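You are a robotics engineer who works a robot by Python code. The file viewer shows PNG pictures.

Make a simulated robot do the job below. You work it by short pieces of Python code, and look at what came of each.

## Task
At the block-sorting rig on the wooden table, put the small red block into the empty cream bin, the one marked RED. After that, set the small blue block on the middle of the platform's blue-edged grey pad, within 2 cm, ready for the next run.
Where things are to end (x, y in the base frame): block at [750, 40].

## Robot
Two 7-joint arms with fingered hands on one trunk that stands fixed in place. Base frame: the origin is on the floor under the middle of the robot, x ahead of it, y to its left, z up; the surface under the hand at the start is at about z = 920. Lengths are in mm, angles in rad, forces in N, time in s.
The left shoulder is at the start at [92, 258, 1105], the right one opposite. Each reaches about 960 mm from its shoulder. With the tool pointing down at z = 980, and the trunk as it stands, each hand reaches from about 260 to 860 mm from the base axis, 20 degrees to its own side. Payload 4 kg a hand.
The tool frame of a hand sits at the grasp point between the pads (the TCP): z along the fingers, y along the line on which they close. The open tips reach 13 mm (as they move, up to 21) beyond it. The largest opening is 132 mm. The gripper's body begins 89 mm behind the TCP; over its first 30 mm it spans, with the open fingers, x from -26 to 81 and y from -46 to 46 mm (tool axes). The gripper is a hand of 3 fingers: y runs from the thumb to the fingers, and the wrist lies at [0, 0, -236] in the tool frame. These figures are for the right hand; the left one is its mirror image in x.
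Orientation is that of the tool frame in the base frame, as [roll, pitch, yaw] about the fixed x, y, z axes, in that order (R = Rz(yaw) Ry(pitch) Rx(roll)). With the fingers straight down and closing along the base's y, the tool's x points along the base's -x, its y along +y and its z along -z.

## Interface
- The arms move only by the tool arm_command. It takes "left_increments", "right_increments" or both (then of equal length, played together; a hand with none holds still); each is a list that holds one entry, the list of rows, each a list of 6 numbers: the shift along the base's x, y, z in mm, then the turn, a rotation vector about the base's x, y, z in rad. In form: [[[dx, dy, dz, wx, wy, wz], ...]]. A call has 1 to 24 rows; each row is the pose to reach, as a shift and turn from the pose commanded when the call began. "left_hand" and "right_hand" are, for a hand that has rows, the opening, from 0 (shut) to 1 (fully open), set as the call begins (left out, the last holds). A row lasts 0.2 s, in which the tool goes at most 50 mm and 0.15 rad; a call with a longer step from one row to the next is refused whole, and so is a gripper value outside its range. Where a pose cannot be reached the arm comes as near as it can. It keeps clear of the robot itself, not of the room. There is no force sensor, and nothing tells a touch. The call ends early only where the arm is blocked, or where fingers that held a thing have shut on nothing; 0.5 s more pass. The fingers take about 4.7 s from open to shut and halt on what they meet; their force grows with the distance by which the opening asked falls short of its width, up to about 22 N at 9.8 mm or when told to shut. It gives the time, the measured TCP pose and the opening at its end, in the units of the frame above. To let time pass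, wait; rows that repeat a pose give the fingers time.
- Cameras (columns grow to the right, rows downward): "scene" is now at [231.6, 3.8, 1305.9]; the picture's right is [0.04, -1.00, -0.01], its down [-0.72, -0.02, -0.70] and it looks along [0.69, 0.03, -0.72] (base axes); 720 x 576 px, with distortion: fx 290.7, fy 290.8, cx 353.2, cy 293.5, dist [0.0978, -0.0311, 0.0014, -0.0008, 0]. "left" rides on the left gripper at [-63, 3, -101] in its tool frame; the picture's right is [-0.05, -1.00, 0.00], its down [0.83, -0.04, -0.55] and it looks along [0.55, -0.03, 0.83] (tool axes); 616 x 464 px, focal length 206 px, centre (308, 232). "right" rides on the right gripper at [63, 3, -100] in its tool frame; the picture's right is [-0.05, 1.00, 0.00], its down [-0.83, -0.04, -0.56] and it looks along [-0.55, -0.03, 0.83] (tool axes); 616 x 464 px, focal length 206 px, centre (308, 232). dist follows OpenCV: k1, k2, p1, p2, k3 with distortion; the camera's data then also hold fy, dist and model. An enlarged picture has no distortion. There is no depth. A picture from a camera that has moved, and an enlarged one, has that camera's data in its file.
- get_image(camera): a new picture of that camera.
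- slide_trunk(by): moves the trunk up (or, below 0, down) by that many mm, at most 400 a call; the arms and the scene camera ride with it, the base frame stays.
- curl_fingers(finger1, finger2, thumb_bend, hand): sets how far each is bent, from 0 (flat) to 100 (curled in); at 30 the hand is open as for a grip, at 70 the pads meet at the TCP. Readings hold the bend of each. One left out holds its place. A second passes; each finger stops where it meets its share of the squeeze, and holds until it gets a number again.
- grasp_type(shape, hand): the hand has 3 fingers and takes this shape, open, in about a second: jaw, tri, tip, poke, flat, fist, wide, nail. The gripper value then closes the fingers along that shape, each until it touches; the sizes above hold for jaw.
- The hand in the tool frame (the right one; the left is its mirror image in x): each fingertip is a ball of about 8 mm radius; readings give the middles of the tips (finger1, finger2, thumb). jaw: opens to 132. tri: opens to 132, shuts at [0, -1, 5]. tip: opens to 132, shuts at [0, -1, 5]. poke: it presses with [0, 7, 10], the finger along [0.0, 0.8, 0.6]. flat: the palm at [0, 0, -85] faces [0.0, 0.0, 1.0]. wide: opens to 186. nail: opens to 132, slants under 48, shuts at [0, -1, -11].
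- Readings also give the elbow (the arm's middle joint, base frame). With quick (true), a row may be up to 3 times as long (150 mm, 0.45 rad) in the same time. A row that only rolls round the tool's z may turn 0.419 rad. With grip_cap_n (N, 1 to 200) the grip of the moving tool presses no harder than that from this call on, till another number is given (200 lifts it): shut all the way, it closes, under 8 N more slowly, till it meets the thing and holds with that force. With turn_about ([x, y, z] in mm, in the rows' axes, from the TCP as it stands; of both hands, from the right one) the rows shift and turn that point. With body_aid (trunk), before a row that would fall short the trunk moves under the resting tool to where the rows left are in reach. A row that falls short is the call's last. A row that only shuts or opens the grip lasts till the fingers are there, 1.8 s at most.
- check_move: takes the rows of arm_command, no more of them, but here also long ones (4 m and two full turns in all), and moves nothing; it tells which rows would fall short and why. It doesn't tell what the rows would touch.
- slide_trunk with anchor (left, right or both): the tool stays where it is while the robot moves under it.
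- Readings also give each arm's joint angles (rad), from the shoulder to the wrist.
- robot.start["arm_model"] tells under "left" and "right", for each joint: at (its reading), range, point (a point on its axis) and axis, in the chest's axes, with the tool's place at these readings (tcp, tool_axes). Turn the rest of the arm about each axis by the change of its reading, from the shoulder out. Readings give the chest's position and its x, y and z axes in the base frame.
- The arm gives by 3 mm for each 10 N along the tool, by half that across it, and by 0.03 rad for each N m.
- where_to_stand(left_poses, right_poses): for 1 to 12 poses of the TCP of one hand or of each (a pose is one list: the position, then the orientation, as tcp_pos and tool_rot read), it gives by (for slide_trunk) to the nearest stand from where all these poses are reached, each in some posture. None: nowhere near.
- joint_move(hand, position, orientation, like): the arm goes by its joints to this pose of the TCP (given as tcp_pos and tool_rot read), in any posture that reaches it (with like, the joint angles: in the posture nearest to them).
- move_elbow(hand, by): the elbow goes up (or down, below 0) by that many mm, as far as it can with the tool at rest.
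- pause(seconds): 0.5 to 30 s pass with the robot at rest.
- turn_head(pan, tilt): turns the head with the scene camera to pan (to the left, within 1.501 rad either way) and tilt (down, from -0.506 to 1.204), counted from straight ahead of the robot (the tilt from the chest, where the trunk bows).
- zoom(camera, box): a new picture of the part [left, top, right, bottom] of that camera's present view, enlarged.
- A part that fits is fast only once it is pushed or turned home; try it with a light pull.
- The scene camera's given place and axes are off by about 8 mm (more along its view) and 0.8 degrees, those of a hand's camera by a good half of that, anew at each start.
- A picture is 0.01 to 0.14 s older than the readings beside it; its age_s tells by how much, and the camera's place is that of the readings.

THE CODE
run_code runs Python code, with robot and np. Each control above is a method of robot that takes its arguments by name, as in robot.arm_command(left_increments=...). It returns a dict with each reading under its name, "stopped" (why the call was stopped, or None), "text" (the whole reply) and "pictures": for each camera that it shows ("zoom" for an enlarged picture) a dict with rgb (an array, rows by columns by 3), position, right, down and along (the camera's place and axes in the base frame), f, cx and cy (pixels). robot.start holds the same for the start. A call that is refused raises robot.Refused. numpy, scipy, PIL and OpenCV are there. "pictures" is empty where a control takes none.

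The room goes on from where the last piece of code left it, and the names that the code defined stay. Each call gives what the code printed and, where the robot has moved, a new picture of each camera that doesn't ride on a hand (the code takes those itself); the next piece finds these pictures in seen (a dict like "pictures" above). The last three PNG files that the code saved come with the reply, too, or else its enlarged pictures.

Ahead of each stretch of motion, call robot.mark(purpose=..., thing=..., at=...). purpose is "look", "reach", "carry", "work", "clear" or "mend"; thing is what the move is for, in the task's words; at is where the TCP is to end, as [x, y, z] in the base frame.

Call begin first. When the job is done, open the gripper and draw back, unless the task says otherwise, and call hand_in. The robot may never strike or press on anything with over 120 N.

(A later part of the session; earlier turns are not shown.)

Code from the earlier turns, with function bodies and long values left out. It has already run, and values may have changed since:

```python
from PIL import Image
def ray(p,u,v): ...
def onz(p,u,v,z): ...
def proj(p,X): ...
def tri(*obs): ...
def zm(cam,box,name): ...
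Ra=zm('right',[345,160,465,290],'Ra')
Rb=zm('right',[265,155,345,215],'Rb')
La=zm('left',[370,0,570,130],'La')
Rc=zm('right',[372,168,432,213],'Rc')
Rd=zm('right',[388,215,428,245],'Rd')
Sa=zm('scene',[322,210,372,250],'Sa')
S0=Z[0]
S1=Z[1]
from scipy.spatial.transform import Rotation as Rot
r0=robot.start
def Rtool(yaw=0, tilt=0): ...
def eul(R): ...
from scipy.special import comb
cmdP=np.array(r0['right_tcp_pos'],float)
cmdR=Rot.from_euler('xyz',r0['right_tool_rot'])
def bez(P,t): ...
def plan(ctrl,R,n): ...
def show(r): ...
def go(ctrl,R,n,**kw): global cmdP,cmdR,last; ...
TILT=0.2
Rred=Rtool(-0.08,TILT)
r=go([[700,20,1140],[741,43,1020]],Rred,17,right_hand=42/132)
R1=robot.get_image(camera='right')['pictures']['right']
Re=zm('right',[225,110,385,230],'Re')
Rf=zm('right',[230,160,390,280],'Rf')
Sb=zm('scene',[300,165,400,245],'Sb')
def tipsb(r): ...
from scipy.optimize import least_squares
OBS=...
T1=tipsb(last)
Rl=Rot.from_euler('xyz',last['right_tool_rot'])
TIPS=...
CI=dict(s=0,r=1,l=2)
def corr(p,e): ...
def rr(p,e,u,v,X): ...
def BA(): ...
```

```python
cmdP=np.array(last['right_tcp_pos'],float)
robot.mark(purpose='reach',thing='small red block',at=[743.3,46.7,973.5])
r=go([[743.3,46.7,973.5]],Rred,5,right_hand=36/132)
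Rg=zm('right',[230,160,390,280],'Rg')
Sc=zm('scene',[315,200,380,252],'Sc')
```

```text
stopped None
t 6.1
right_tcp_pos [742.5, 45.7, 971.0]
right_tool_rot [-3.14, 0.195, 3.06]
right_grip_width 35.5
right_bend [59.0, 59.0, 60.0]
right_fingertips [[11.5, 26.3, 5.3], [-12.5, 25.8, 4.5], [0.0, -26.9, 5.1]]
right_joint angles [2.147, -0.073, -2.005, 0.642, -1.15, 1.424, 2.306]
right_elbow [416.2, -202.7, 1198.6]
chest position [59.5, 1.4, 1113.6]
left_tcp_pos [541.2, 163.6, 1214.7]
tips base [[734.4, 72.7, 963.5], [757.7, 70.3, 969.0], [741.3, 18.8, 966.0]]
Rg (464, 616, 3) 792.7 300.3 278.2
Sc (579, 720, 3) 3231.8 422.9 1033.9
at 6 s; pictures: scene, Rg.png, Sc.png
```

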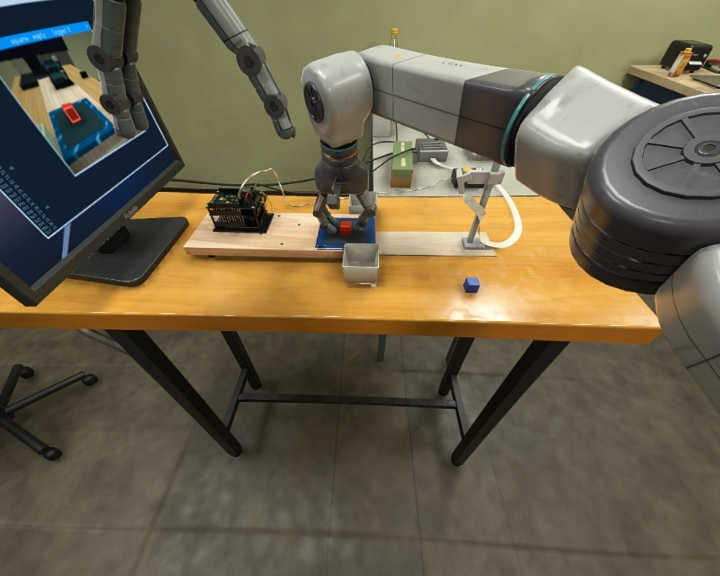

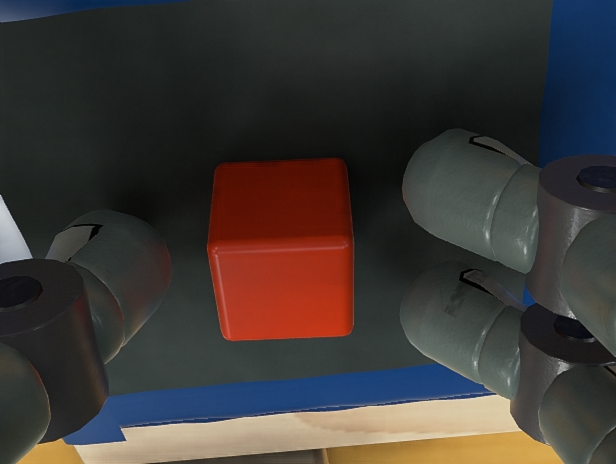

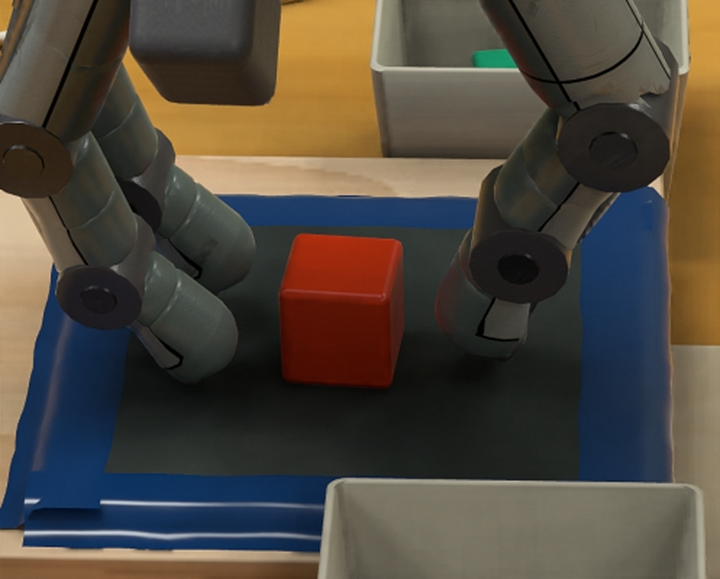

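```python
for n,(u,v) in dict(r_tnr=(207,243),r_tfr=(223,341),r_tnl=(354,238),r_tfl=(354,336),r_bnr=(214,162),r_bnl=(347,156)).items(): OBS[n].append(('r',Rg,u,v))
E,X=BA()
print(np.mean([X[n] for n in ('r_tnr','r_tfr','r_tnl','r_tfl')],axis=0))
```

```text
[[  1.8404   4.5469 -11.2502   0.0006  -0.0064  -0.0071]
 [  1.5821  -2.0117  -3.0446   0.       0.0027  -0.0024]
 [ -1.6182  -0.8996   0.8303   0.0022  -0.0002  -0.0003]] 0.6481093058427447 21.656493698142746
bin_nl [616.5  43.4 970.6] [1.8 0.9 1.8]
bin_nr [616.8 -21.6 970.8] [1.7 0.9 1.7]
bin_fr [686.6 -21.  969.5] [1.8 0.8 1.6]
bin_fl [685.8  44.4 970.5] [1.8 0.7 1.8]
b_tnl [ 605.8 -181.   943. ] [1.8 1.  2.3]
b_tnr [ 605.8 -201.   942.9] [1.8 1.  2.2]
b_tfr [ 626.1 -201.2  942.6] [1.9 1.  2.2]
b_tfl [ 625.6 -180.6  943.6] [1.8 1.  2.1]
b_bnl [ 605.7 -181.1  923.9] [1.9 1.  2.2]
scr [ 681.  -188.4  923.2] [2.  1.1 2.3]
foot [617.3 -13.4 924.6] [1.8 1.  1.9]
fb_nl [829.7  45.4 968.1] [2.3 0.8 1.9]
fb_nr [826.1 -19.5 971.2] [2.1 0.8 1.7]
fb_fl [895.3  45.8 970.7] [2.5 0.9 1.9]
fb_fr [894.8 -19.6 970.6] [2.2 0.8 1.8]
pad_fr [789.2   0.8 956.8] [2.1 0.7 1.8]
pad_nr [705.9   0.4 956.5] [1.8 0.8 1.7]
pad_nl [705.5  87.7 956.2] [2.1 0.9 2.1]
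r_tnr [732.1  36.3 976.9] [1.9 0.7 1.8]
r_tfr [752.5  34.6 977. ] [2.  0.7 1.8]
r_tnl [733.6  56.9 976.6] [2.3 0.8 2.2]
r_tfl [754.5  55.2 976.5] [2.7 0.8 2.4]
r_bnr [732.5  36.  956.9] [1.9 0.7 1.9]
r_bnl [734.6  56.7 956.1] [2.2 0.8 2.2]
[743.19670767  45.75789337 976.75039136]
at 6 s; pictures: none, as the robot has not moved
```

```python
last=robot.arm_command(right_increments=[[[0,0,0,0,0,0]]],right_hand=0,grip_cap_n=10); show(last)
Rh=zm('right',[230,160,390,280],'Rh')
Sd=zm('scene',[305,185,390,253],'Sd')
```

```text
stopped None
t 7.8
right_tcp_pos [742.6, 45.6, 971.0]
right_tool_rot [-3.14, 0.195, 3.06]
right_grip_width 19.4
right_bend [64.0, 64.0, 65.0]
right_fingertips [[11.8, 18.9, 4.6], [-11.9, 17.5, 5.2], [0.1, -14.8, 3.3]]
right_joint angles [2.147, -0.073, -2.005, 0.641, -1.15, 1.424, 2.306]
right_elbow [416.2, -202.7, 1198.6]
chest position [59.5, 1.3, 1113.6]
left_tcp_pos [541.3, 163.4, 1214.7]
tips base [[733.5, 65.3, 964.2], [756.7, 62.0, 968.2], [741.9, 30.8, 967.8]]
Rh (464, 616, 3) 792.7 300.3 278.2
Sd (579, 720, 3) 2471.5 407.7 916.5
at 8 s; pictures: scene, Rh.png, Sd.png
```

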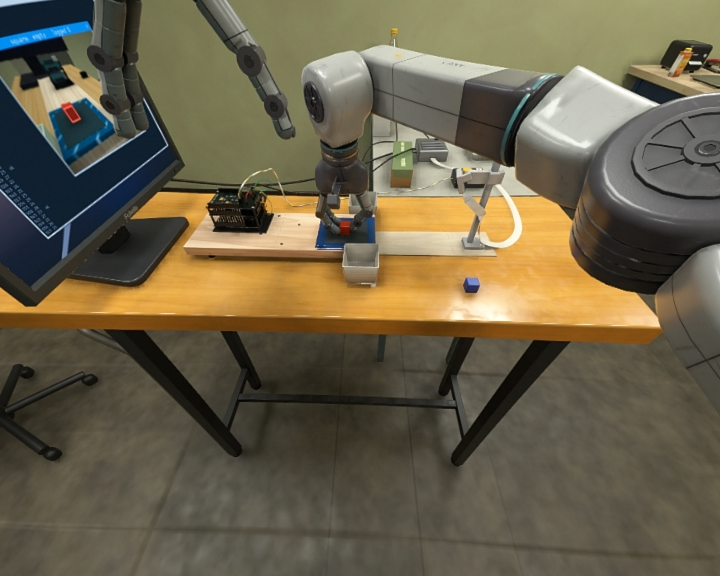

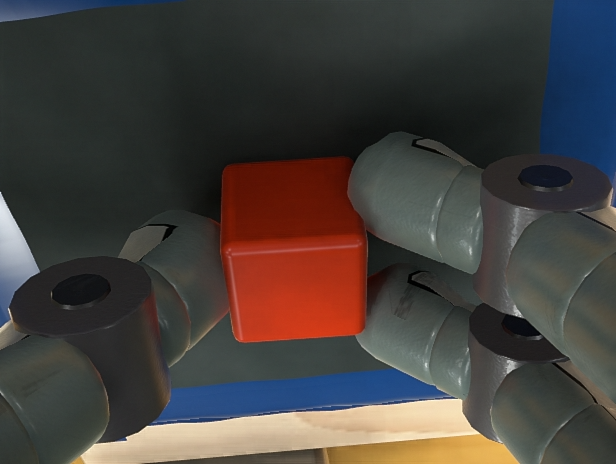

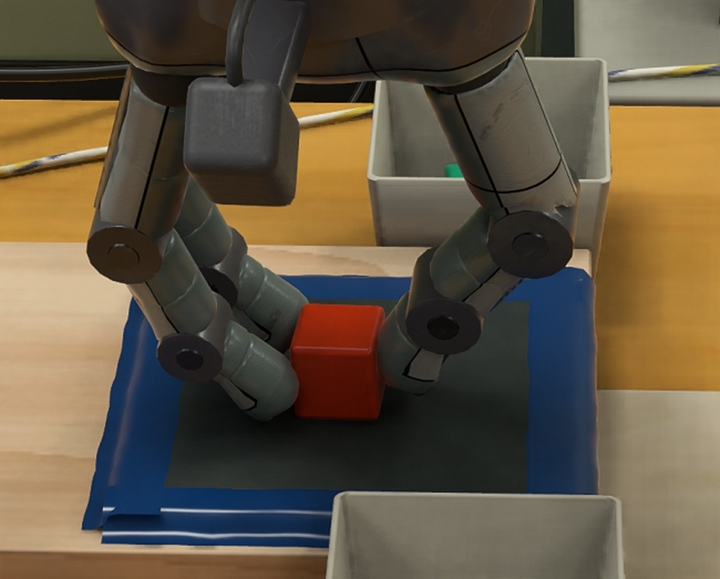

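```python
Rl=Rot.from_euler('xyz',last['right_tool_rot']); P=np.array(last['right_tcp_pos'])
Rfull=robot.get_image(camera='right')['pictures']['right']
def tool_on_x(p,u,v,x):
    o,d=ray(p,u,v); o=Rl.inv().apply(o-P); d=Rl.inv().apply(d); return (o+d*(x-o[0])/d[0]).round(1)
cr=corr(Rh,E[1]); cs=corr(Sd,E[0])
print('f1 DIP',tool_on_x(cr,546,179,21.5),tool_on_x(cr,612,185,21.5),tool_on_x(cs,186,358,21.5),tool_on_x(cs,156,358,21.5))
print('th DIP',tool_on_x(cr,81,291,10.5),tool_on_x(cr,10,300,10.5),tool_on_x(cs,442,327,10.5),tool_on_x(cs,478,327,10.5))
print('f1 PIP',tool_on_x(cs,122,254,22.5),tool_on_x(cs,87,254,22.5))
print('th PIP',tool_on_x(cs,529,246,12),tool_on_x(cs,571,246,12))
print('block top', [onz(cr,u,v,976.7).round(1) for u,v in ((220,246),(366,236),(366,336),(235,342))])
print('bin floor',tri((corr(S0,E[0]),346,392),(corr(Rc,E[1]),347,316),(corr(R1,E[1]),282,83)),tri((corr(S0,E[0]),478,393),(corr(La,E[2]),223,117),(corr(R1,E[1]),213,96)))
```

```text
f1 DIP [ 21.5  31.8 -17.3] [ 21.5  38.9 -19.6] [ 21.5  34.5 -15.5] [ 21.5  41.8 -14.8]
th DIP [ 10.5 -25.3 -20.9] [ 10.5 -33.8 -22.2] [ 10.5 -25.5 -19.9] [ 10.5 -34.  -20.7]
f1 PIP [ 22.5  45.5 -47.6] [ 22.5  53.6 -47. ]
th PIP [ 12.  -46.  -47.6] [ 12.  -55.5 -48.3]
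block top [array([732.5,  37.1, 976.7]), array([733.4,  57.5, 976.7]), array([754.6,  56.1, 976.7]), array([753.2,  35.4, 976.7])]
bin floor (array([679.8,  38. , 930.1]), [1.2, 0.7, 1.1]) (array([681.3, -15.8, 928.7]), [0.5, 0.5, 0.1])
at 8 s; pictures: none, as the robot has not moved
```

```python
cmdP=np.array(last['right_tcp_pos'],float)
R0t=Rtool(0,TILT)
robot.mark(purpose='carry',thing='small red block',at=[650,11.3,979])
r=go([[741,45,1030],[650,11.3,1035],[650,11.3,979]],R0t,12)
Ri=zm('right',[200,120,420,285],'Ri')
Se=zm('scene',[318,220,403,288],'Se')
Lb=zm('left',[370,0,510,105],'Lb')
```

```text
stopped None
t 11.0
right_tcp_pos [650.3, 10.6, 981.5]
right_tool_rot [-3.14, 0.201, 3.137]
right_grip_width 19.0
right_bend [64.0, 64.0, 65.0]
right_fingertips [[11.8, 18.9, 4.6], [-11.9, 17.5, 5.2], [-0.6, -16.1, 4.1]]
right_joint angles [2.33, 0.211, -2.018, 1.253, -1.159, 1.323, 2.498]
right_elbow [394.5, -302.8, 1256.7]
chest position [58.9, 0.9, 1111.2]
left_tcp_pos [541.2, 163.1, 1214.8]
tips base [[639.7, 29.5, 974.6], [663.1, 28.0, 978.8], [651.6, -5.5, 977.6]]
Ri (464, 616, 3) 576.5 302.4 314.6
Se (579, 720, 3) 2467.0 298.3 622.7
Lb (464, 616, 3) 906.0 -272.8 1020.8
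at 11 s; pictures: scene, Ri.png, Se.png, Lb.png
```

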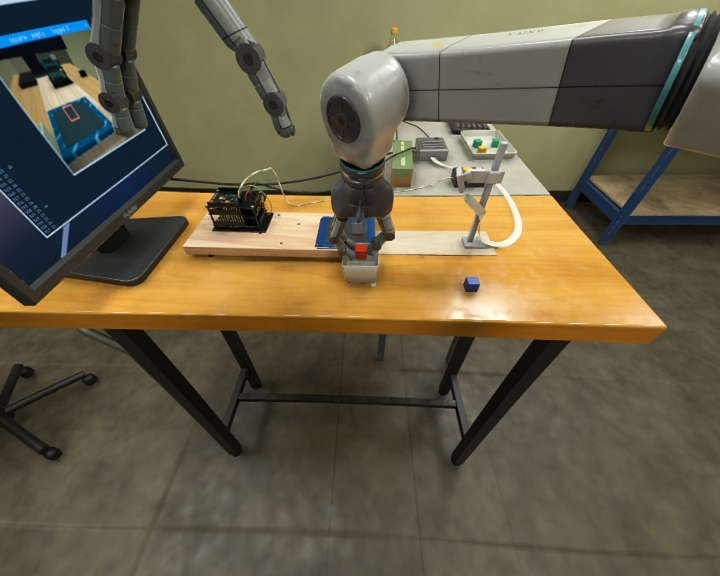

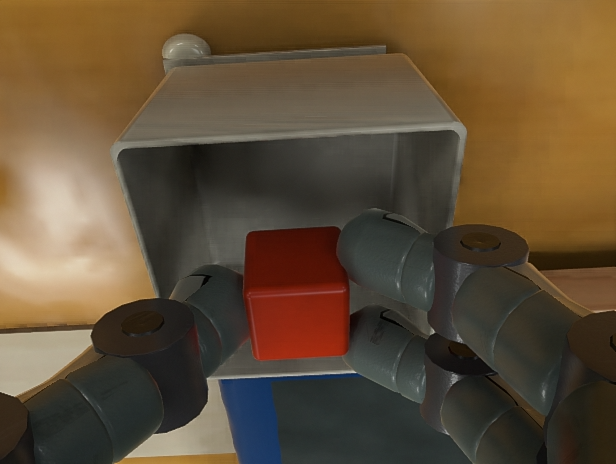

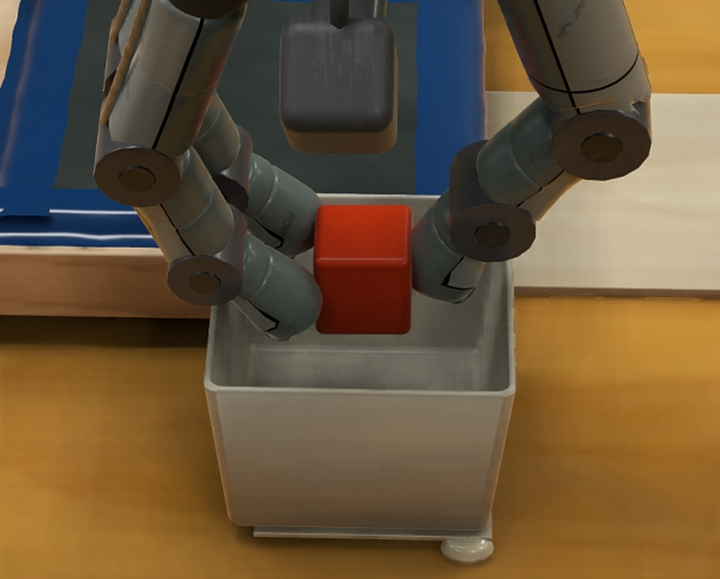

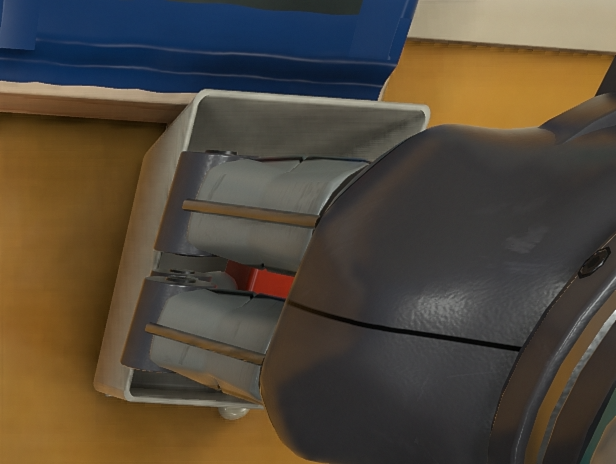

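```python
cmdP=np.array(last['right_tcp_pos'],float)
robot.mark(purpose='carry',thing='small red block',at=[650.3,10.8,977])
r=go([[650.3,10.8,977]],R0t,1)
robot.mark(purpose='clear',thing='small red block',at=[650.3,10.8,977])
last=robot.arm_command(right_increments=[[[0,0,0,0,0,0]]],right_hand=26/132); show(last)
Rj=zm('right',[200,120,420,285],'Rj')
Sf=zm('scene',[318,220,403,288],'Sf')
```

```text
stopped None
t 11.5
right_tcp_pos [650.4, 11.2, 977.0]
right_tool_rot [-3.14, 0.201, 3.137]
right_grip_width 19.0
right_bend [64.0, 64.0, 65.0]
right_fingertips [[11.8, 18.9, 4.6], [-11.9, 17.5, 5.2], [-0.6, -16.1, 4.1]]
right_joint angles [2.325, 0.211, -2.019, 1.255, -1.162, 1.316, 2.499]
right_elbow [395.2, -304.9, 1252.2]
chest position [59.0, 0.9, 1111.2]
left_tcp_pos [541.3, 163.2, 1214.6]
tips base [[639.8, 30.1, 970.1], [663.2, 28.6, 974.3], [651.7, -4.9, 973.1]]
stopped None
t 12.8
right_tcp_pos [650.4, 11.2, 977.4]
right_tool_rot [-3.142, 0.201, 3.137]
right_grip_width 25.3
right_bend [63.0, 63.0, 62.0]
right_fingertips [[12.4, 19.2, 6.2], [-11.8, 19.9, 4.2], [0.0, -21.2, 3.5]]
right_joint angles [2.325, 0.211, -2.019, 1.257, -1.162, 1.318, 2.499]
right_elbow [396.5, -301.2, 1254.9]
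chest position [58.9, 1.0, 1111.2]
left_tcp_pos [541.3, 163.2, 1214.7]
tips base [[639.6, 30.5, 968.9], [662.9, 31.0, 975.6], [651.0, -10.0, 974.0]]
Rj (464, 616, 3) 576.5 302.4 314.6
Sf (579, 720, 3) 2467.0 298.3 622.7
at 13 s; pictures: scene, Rj.png, Sf.png
```

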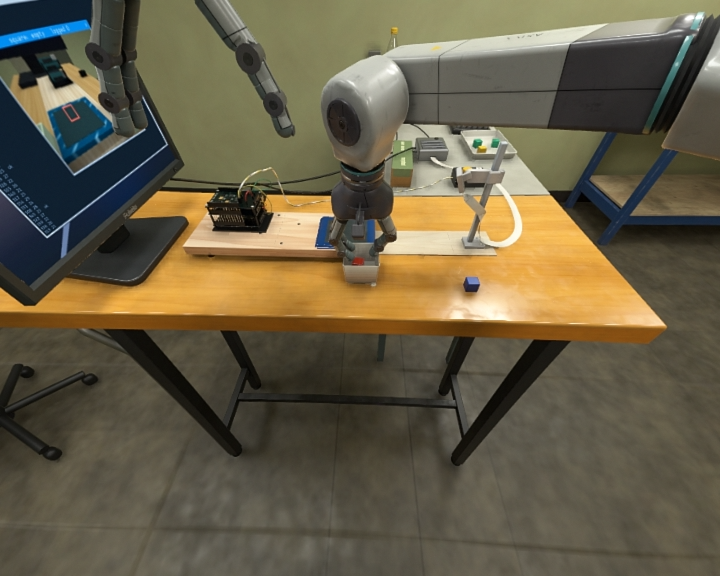

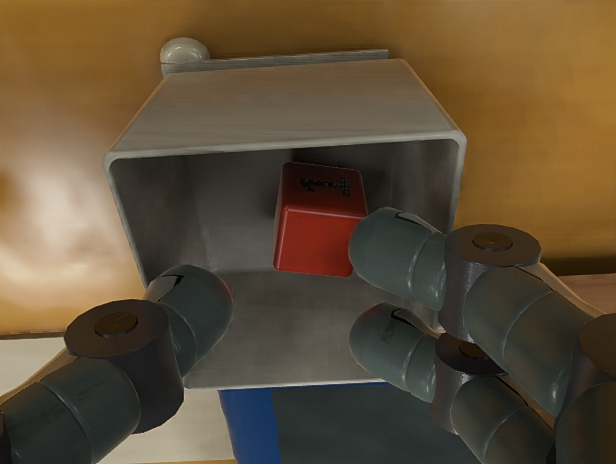

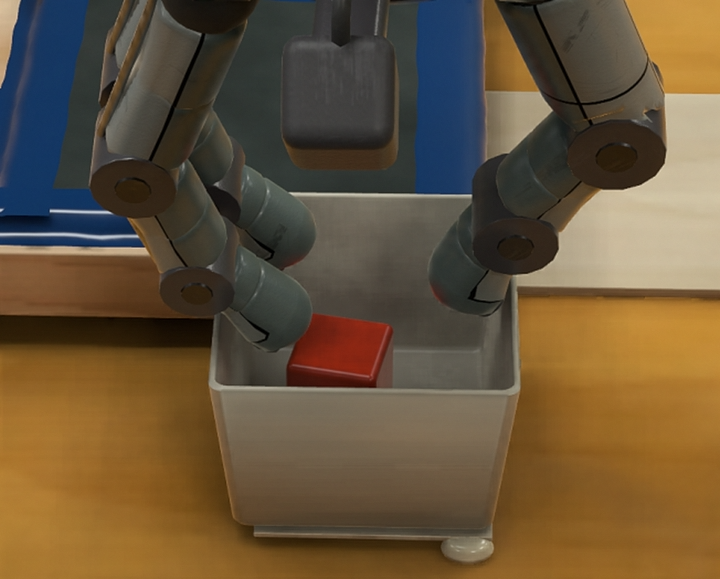

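```python
cmdP=np.array(last['right_tcp_pos'],float)
robot.mark(purpose='reach',thing='small blue block',at=[615,-191,939])
r=go([[650.4,11.2,1050],[614,-170,1040],[614,-191,982]],R0t,12)
Rk=zm('right',[230,120,390,240],'Rk')
Sg=zm('scene',[425,235,520,311],'Sg')
Lc=zm('left',[370,0,510,105],'Lc')
```

```text
stopped None
t 16.2
right_tcp_pos [615.3, -189.0, 981.3]
right_tool_rot [-3.142, 0.201, 3.137]
right_grip_width 25.9
right_bend [62.0, 62.0, 62.0]
right_fingertips [[11.8, 20.9, 5.0], [-11.8, 20.7, 4.5], [0.3, -21.4, 3.8]]
right_joint angles [2.438, 0.754, -2.087, 1.649, -1.285, 1.333, 2.358]
right_elbow [318.6, -474.1, 1248.3]
chest position [58.3, 0.1, 1115.0]
left_tcp_pos [542.2, 161.8, 1215.6]
tips base [[604.8, -168.0, 974.1], [627.9, -168.4, 979.3], [615.7, -210.4, 977.5]]
Rk (464, 616, 3) 792.7 300.3 432.2
Sg (579, 720, 3) 2231.0 -537.0 445.4
Lc (464, 616, 3) 906.0 -272.8 1020.8
at 16 s; pictures: scene, Rk.png, Sg.png, Lc.png
```

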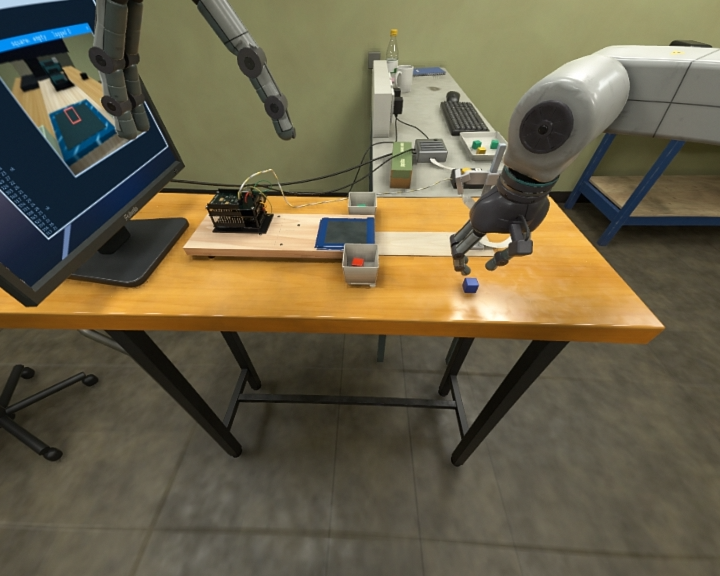

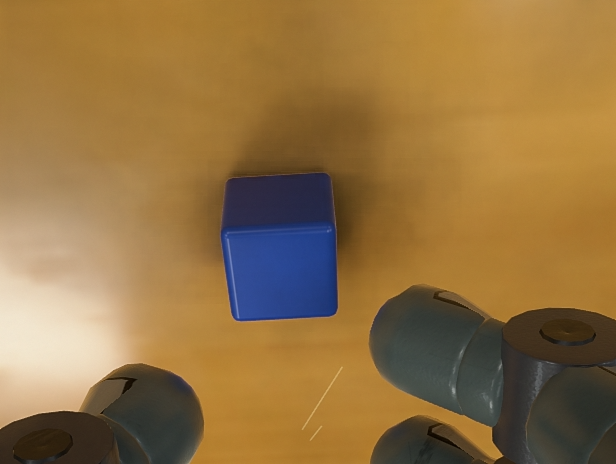

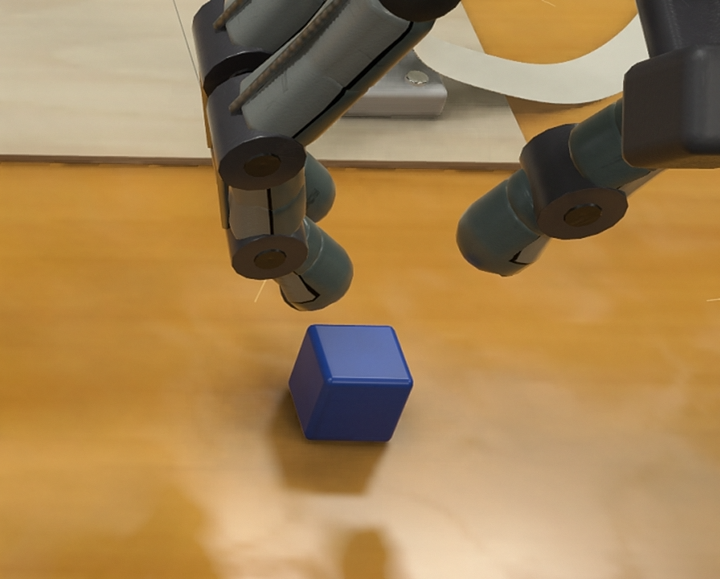

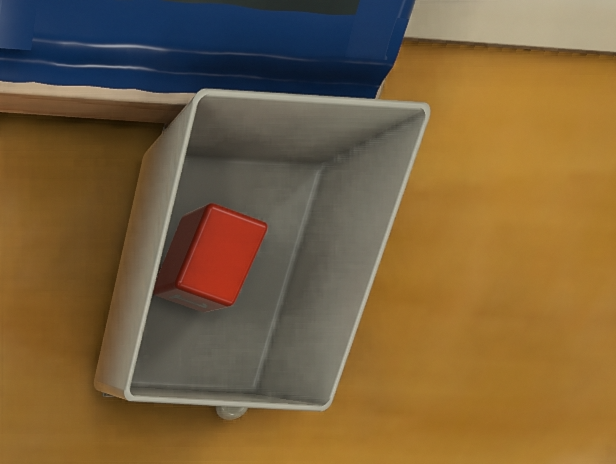

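```python
for n,(u,v) in dict(b_tnr=(220,231),b_tfr=(233,322),b_tnl=(336,224),b_tfl=(338,316),b_bnl=(330,171)).items(): OBS[n].append(('r',Rk,u,v))
E,X=BA()
B=np.mean([X[n] for n in ('b_tnr','b_tfr','b_tnl','b_tfl')],axis=0);print(B)
print([onz(corr(Rk,E[1]),u,v,B[2]).round(1) for u,v in ((220,231),(233,322),(336,224),(338,316))])
```

```text
[[  1.612    4.3819 -11.6852  -0.0005  -0.0076  -0.0011]
 [  1.668   -1.7182  -2.9643   0.0029   0.0025   0.0012]
 [ -1.138   -1.3719   1.3898   0.0029  -0.0037   0.0005]] 0.6478952592282481 23.567655448397304
bin_nl [616.5  44.  970.4] [1.8 0.8 1.8]
bin_nr [616.6 -21.  970.1] [1.8 0.8 1.7]
bin_fr [686.4 -20.7 969. ] [1.8 0.7 1.7]
bin_fl [685.7  44.7 970.2] [1.9 0.7 1.8]
b_tnl [ 605.1 -180.4  941.3] [1.9 0.8 2. ]
b_tnr [ 605.2 -200.8  941. ] [1.9 0.8 1.9]
b_tfr [ 625.6 -200.9  940.8] [1.9 0.8 1.9]
b_tfl [ 625.  -180.3  941.8] [1.9 0.7 1.8]
b_bnl [ 605.  -180.6  922.1] [1.9 0.8 1.9]
scr [ 680.5 -188.2  921.5] [2.  1.  2.1]
foot [617.1 -12.7 923.9] [1.9 0.8 1.9]
fb_nl [829.8  45.2 967.5] [2.4 0.8 2. ]
fb_nr [826.  -19.7 970.4] [2.1 0.8 1.7]
fb_fl [895.4  45.4 970. ] [2.5 0.8 1.9]
fb_fr [894.8 -20.  969.7] [2.3 0.8 1.8]
pad_fr [789.2   0.8 956.1] [2.1 0.7 1.8]
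pad_nr [705.7   0.7 956. ] [1.9 0.7 1.7]
pad_nl [705.5  88.  956.2] [2.1 0.9 2.1]
r_tnr [732.1  36.4 976.6] [2.  0.7 1.8]
r_tfr [752.5  34.7 976.7] [2.  0.7 1.8]
r_tnl [733.7  57.  976.4] [2.4 0.8 2.2]
r_tfl [754.6  55.3 976.3] [2.7 0.8 2.4]
r_bnr [732.5  36.2 956.6] [2.  0.7 1.9]
r_bnl [734.6  56.9 955.9] [2.2 0.8 2.2]
[ 615.23883393 -190.61374809  941.25238078]
[array([ 605. , -201. ,  941.3]), array([ 625.2, -200.9,  941.3]), array([ 604.9, -180.3,  941.3]), array([ 625. , -180.3,  941.3])]
at 16 s; pictures: none, as the robot has not moved
```

```python
cmdP=np.array(last['right_tcp_pos'],float)
robot.mark(purpose='reach',thing='small blue block',at=[614.8,-190.6,937.5])
r=go([[614.8,-190.6,937.5]],R0t,6,right_hand=36/132)
Rm=zm('right',[230,160,390,280],'Rm')
Sh=zm('scene',[425,235,520,311],'Sh')
```

```text
stopped None
t 17.8
right_tcp_pos [613.0, -191.2, 937.6]
right_tool_rot [-3.142, 0.201, 3.137]
right_grip_width 35.8
right_bend [59.0, 59.0, 59.0]
right_fingertips [[12.1, 25.9, 4.2], [-13.0, 27.1, 4.8], [-0.3, -27.4, 4.4]]
right_joint angles [2.379, 0.764, -2.11, 1.682, -1.34, 1.265, 2.388]
right_elbow [323.8, -474.1, 1231.2]
chest position [58.4, 0.1, 1115.0]
left_tcp_pos [542.2, 161.8, 1215.6]
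tips base [[602.1, -165.2, 931.1], [626.8, -164.2, 935.5], [614.0, -218.6, 933.3]]
Rm (464, 616, 3) 792.7 300.3 278.2
Sh (579, 720, 3) 2231.0 -537.0 445.4
at 18 s; pictures: scene, Rm.png, Sh.png
```

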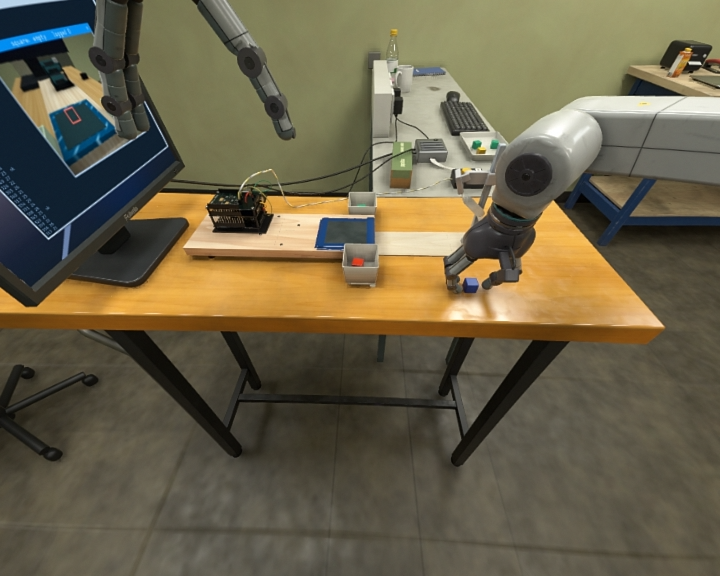

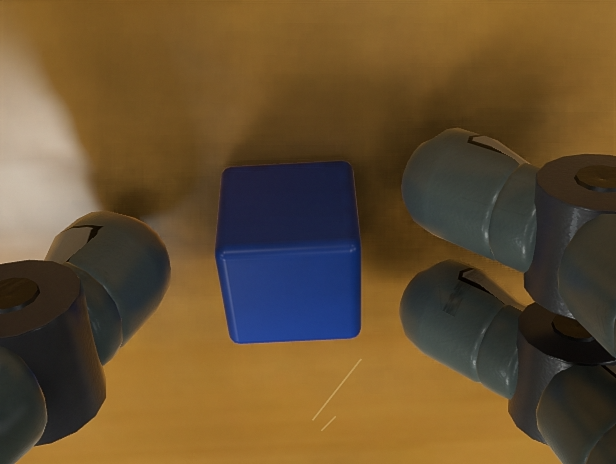

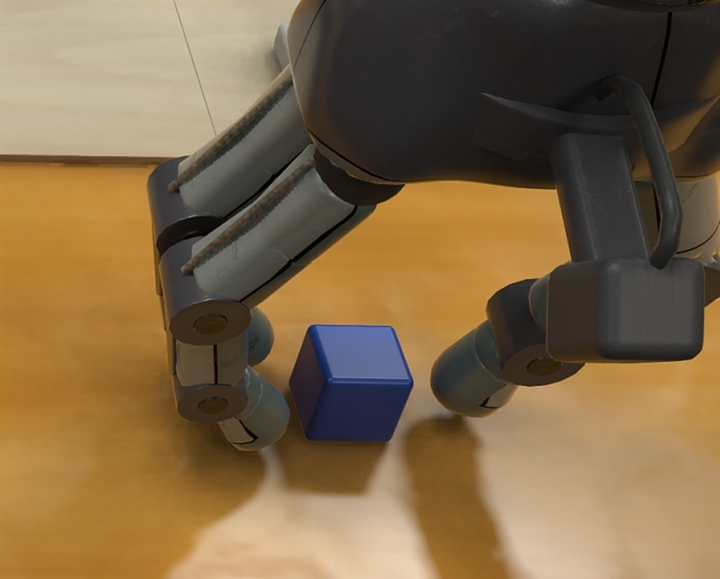

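```python
last=robot.arm_command(right_increments=[[[0,0,0,0,0,0]]],right_hand=0,grip_cap_n=10); show(last)
Rn=zm('right',[230,160,390,280],'Rn')
Si=zm('scene',[305,200,390,268],'Si')
cs=corr(Sa,E[0])
pad=[onz(cs,u,v,956) for u,v in ((29,471),(641,480),(648,156),(91,151))]
print(np.round(pad,1),np.mean(pad,axis=0))
cs=corr(S0,E[0])
print([onz(cs,u,v,956).round(1) for u,v in ((188,324),(200,333),(482,300),(478,180),(218,185),(340,180))])
```

```text
stopped None
t 19.3
right_tcp_pos [613.3, -191.3, 937.4]
right_tool_rot [-3.142, 0.201, 3.137]
right_grip_width 17.9
right_bend [65.0, 65.0, 65.0]
right_fingertips [[11.9, 16.6, 5.6], [-11.9, 17.6, 5.2], [-0.2, -15.8, 4.4]]
right_joint angles [2.379, 0.764, -2.11, 1.682, -1.34, 1.265, 2.388]
right_elbow [323.8, -474.1, 1231.2]
chest position [58.4, 0.1, 1114.9]
left_tcp_pos [542.3, 161.8, 1215.5]
tips base [[602.8, -174.6, 929.5], [626.1, -173.8, 934.7], [614.3, -207.1, 933.1]]
Rn (464, 616, 3) 792.7 300.3 278.2
Si (579, 720, 3) 2469.2 408.0 790.5
[[705.7  87.7 956. ]
 [705.7   0.9 956. ]
 [789.4   0.8 956. ]
 [789.1  87.5 956. ]] [747.45987094  44.2320747  956.        ]
[array([689. , 104.6, 956. ]), array([683.1,  98.8, 956. ]), array([708.4, -16.6, 956. ]), array([801.5, -15.5, 956. ]), array([794.8, 105. , 956. ]), array([800.3,  48.6, 956. ])]
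at 19 s; pictures: scene, Rn.png, Si.png
```

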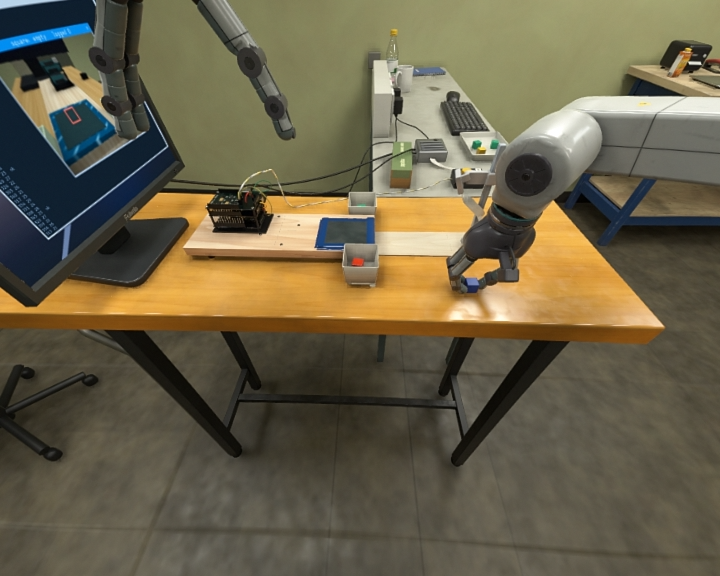

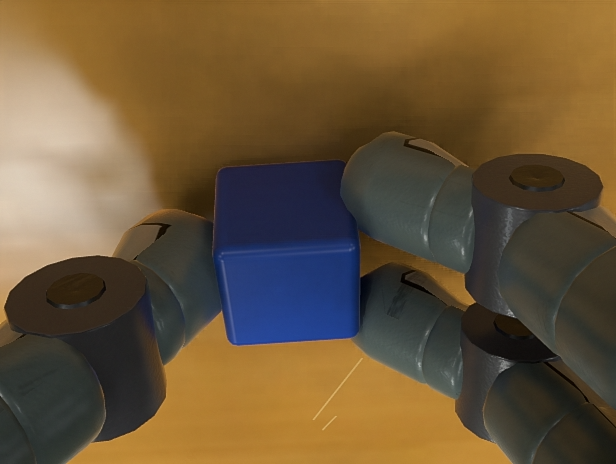

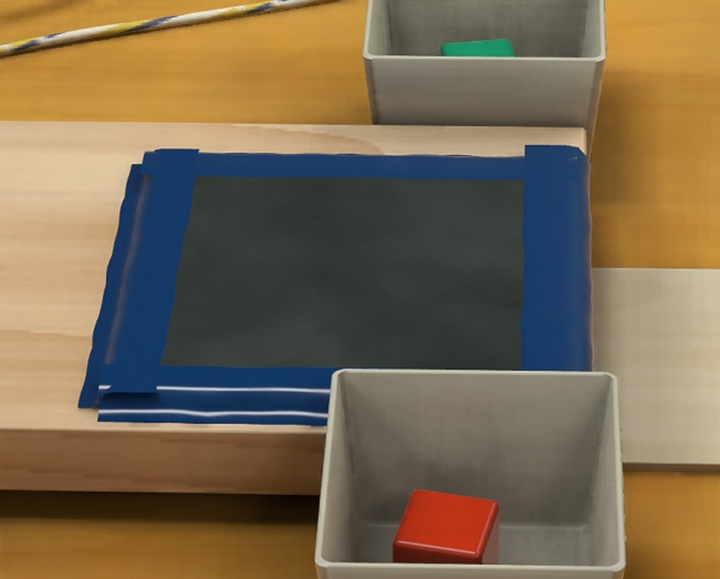

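```python
cmdP=np.array(last['right_tcp_pos'],float)
robot.mark(purpose='carry',thing='small blue block',at=[747,42.5,971.5])
r=go([[615,-191,1055],[745,42.5,1050],[747,42.5,975]],R0t,16)
Ro=zm('right',[210,130,410,280],'Ro')
Sj=zm('scene',[305,200,390,268],'Sj')
```

```text
stopped None
t 23.5
right_tcp_pos [746.5, 40.4, 973.1]
right_tool_rot [-3.14, 0.201, 3.137]
right_grip_width 17.6
right_bend [65.0, 65.0, 65.0]
right_fingertips [[11.9, 16.6, 5.6], [-11.9, 17.6, 5.2], [-0.2, -15.8, 4.4]]
right_joint angles [2.147, -0.058, -2.014, 0.649, -1.134, 1.407, 2.217]
right_elbow [417.6, -211.0, 1200.9]
chest position [59.5, 2.4, 1113.2]
left_tcp_pos [541.6, 164.0, 1215.0]
tips base [[736.0, 57.0, 965.2], [759.3, 57.9, 970.4], [747.5, 24.6, 968.9]]
Ro (464, 616, 3) 634.2 301.8 315.2
Sj (579, 720, 3) 2469.2 408.0 790.5
at 23 s; pictures: scene, Ro.png, Sj.png
```

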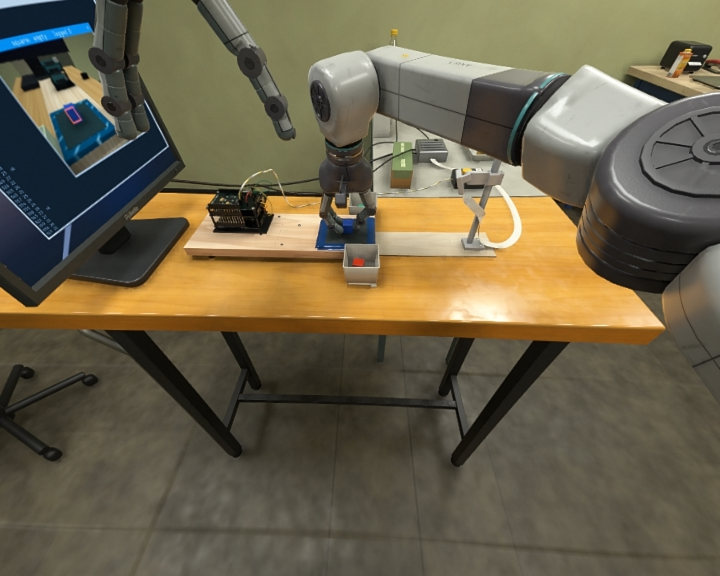

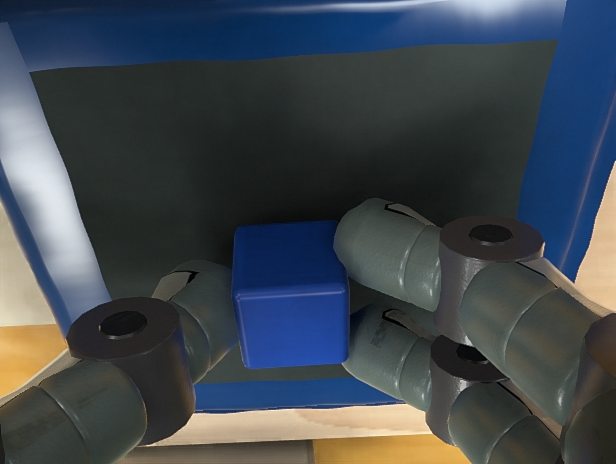

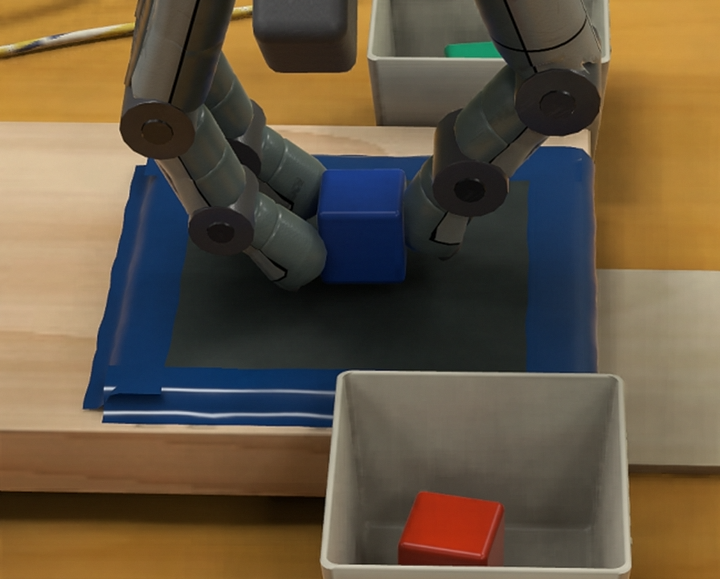

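```python
cmdP=np.array(last['right_tcp_pos'],float)
robot.mark(purpose='carry',thing='small blue block',at=[746.5,41.5,971.2])
r=go([[746.5,41.5,971.2]],R0t,1)
robot.mark(purpose='clear',thing='small blue block',at=[746.5,41.5,971.2])
last=robot.arm_command(right_increments=[[[0,0,0,0,0,0]]],right_hand=40/132); show(last)
Rp=zm('right',[210,130,410,280],'Rp')
Sk=zm('scene',[305,200,390,268],'Sk')
```

```text
stopped None
t 23.9
right_tcp_pos [747.8, 42.7, 973.0]
right_tool_rot [-3.14, 0.201, 3.137]
right_grip_width 17.6
right_bend [65.0, 65.0, 65.0]
right_fingertips [[11.9, 16.6, 5.6], [-11.9, 17.6, 5.2], [-0.2, -15.8, 4.4]]
right_joint angles [2.143, -0.066, -2.014, 0.637, -1.133, 1.408, 2.213]
right_elbow [412.0, -208.5, 1199.2]
chest position [59.6, 2.6, 1113.2]
left_tcp_pos [541.7, 164.2, 1214.9]
tips base [[737.3, 59.3, 965.1], [760.6, 60.2, 970.3], [748.8, 26.9, 968.8]]
stopped None
t 25.3
right_tcp_pos [747.7, 42.6, 973.0]
right_tool_rot [-3.14, 0.201, 3.137]
right_grip_width 39.2
right_bend [58.0, 58.0, 58.0]
right_fingertips [[11.9, 27.3, 4.9], [-11.6, 27.1, 4.8], [0.5, -29.3, 4.2]]
right_joint angles [2.143, -0.065, -2.014, 0.637, -1.133, 1.408, 2.213]
right_elbow [412.0, -208.5, 1199.2]
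chest position [59.5, 2.5, 1113.2]
left_tcp_pos [541.6, 164.2, 1215.0]
tips base [[737.2, 69.9, 965.8], [760.2, 69.6, 970.6], [747.9, 13.3, 968.8]]
Rp (464, 616, 3) 634.2 301.8 315.2
Sk (579, 720, 3) 2469.2 408.0 790.5
at 25 s; pictures: scene, Rp.png, Sk.png
```

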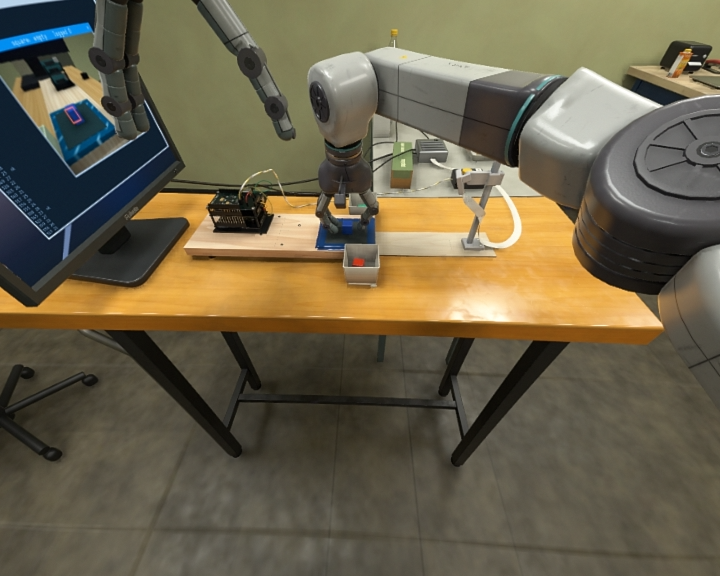

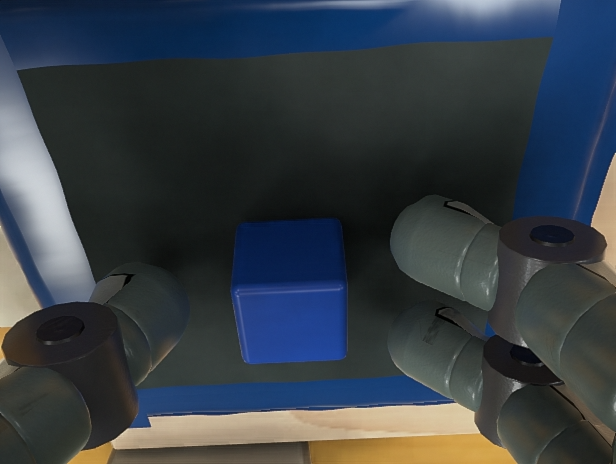

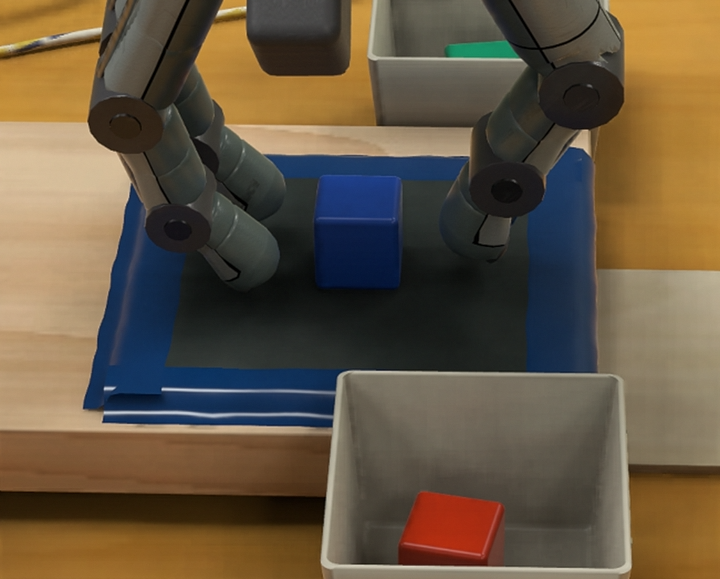

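```python
cmdP=np.array(last['right_tcp_pos'],float)
robot.mark(purpose='clear',thing='small blue block',at=[580,-130,1150])
r=go([[742,42.6,1060],[660,10,1110],[580,-130,1150]],R0t,14,right_hand=1.0)
Sl=zm('scene',[290,180,410,300],'Sl')
Sm=zm('scene',[160,130,560,330],'Sm')
Rq=robot.get_image(camera='right')['pictures']['right']; Image.fromarray(Rq['rgb']).resize((1232,928),Image.LANCZOS).save('Rq.png')
print('blue (hand camera)',np.mean([onz(corr(Rp,E[1]),u,v,976.4) for u,v in ((230,286),(347,280),(347,359),(244,364))],axis=0))
```

```text
stopped None
t 29.3
right_tcp_pos [580.8, -128.9, 1149.0]
right_tool_rot [-3.142, 0.201, 3.137]
right_grip_width 131.9
right_bend [30.0, 30.0, 30.0]
right_fingertips [[11.9, 74.2, 4.6], [-11.7, 73.7, 5.1], [-0.3, -75.1, 3.3]]
right_joint angles [2.608, 0.597, -1.918, 1.485, -1.101, 1.618, 2.389]
right_elbow [306.1, -423.0, 1307.3]
chest position [58.3, -0.1, 1112.7]
left_tcp_pos [540.5, 161.3, 1214.4]
tips base [[570.4, -54.6, 1142.1], [593.6, -55.3, 1146.4], [581.4, -204.0, 1145.8]]
Sl (579, 720, 3) 1418.2 375.2 546.8
Sm (579, 720, 3) 543.3 347.8 404.3
blue (hand camera) [748.36818108  42.64364905 976.4       ]
at 29 s; pictures: scene, Sl.png, Sm.png, Rq.png
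```

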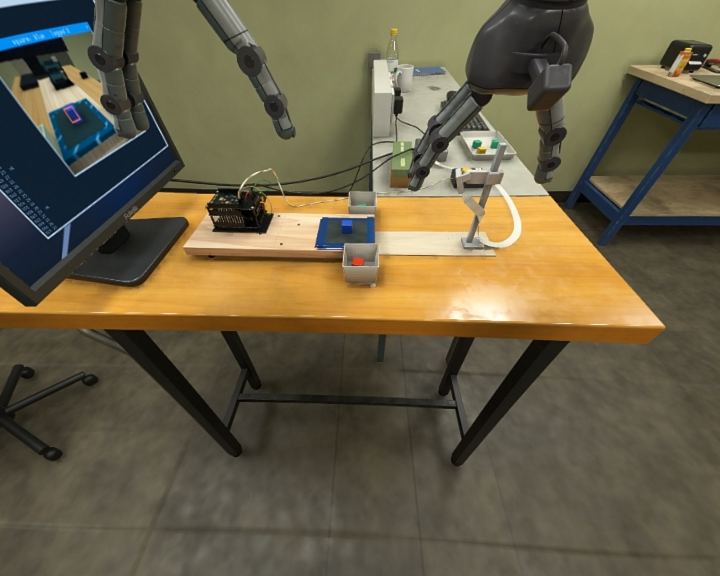

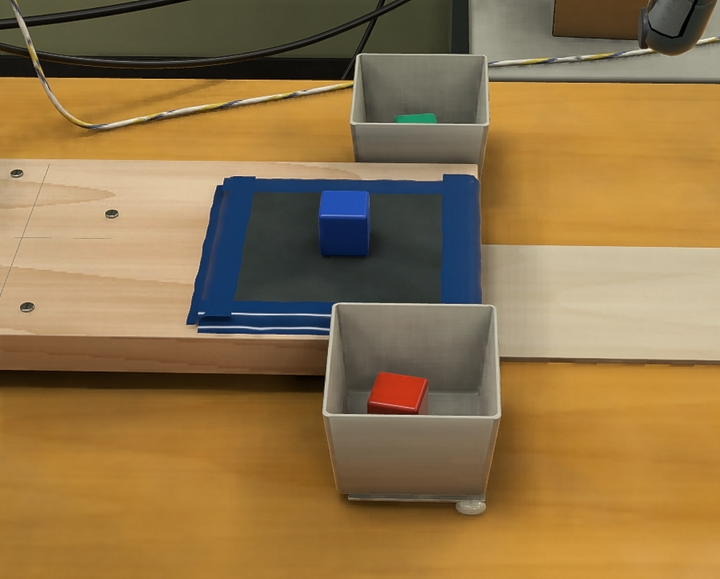

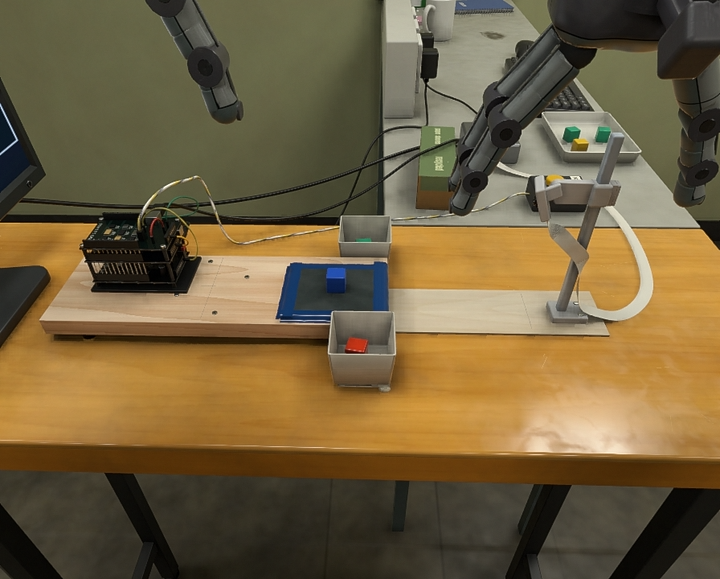

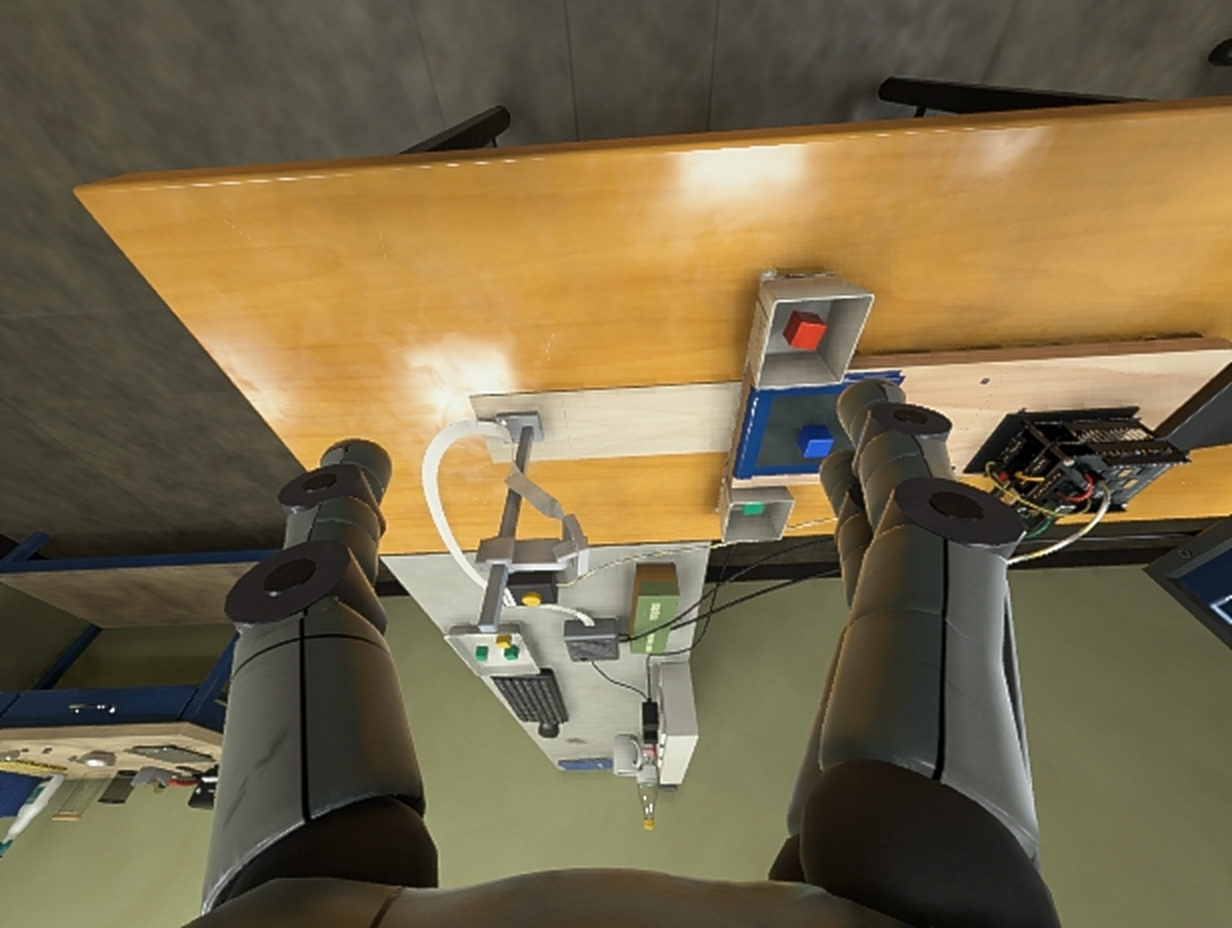

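Request:
hand_in()

```text
Handed in.
```

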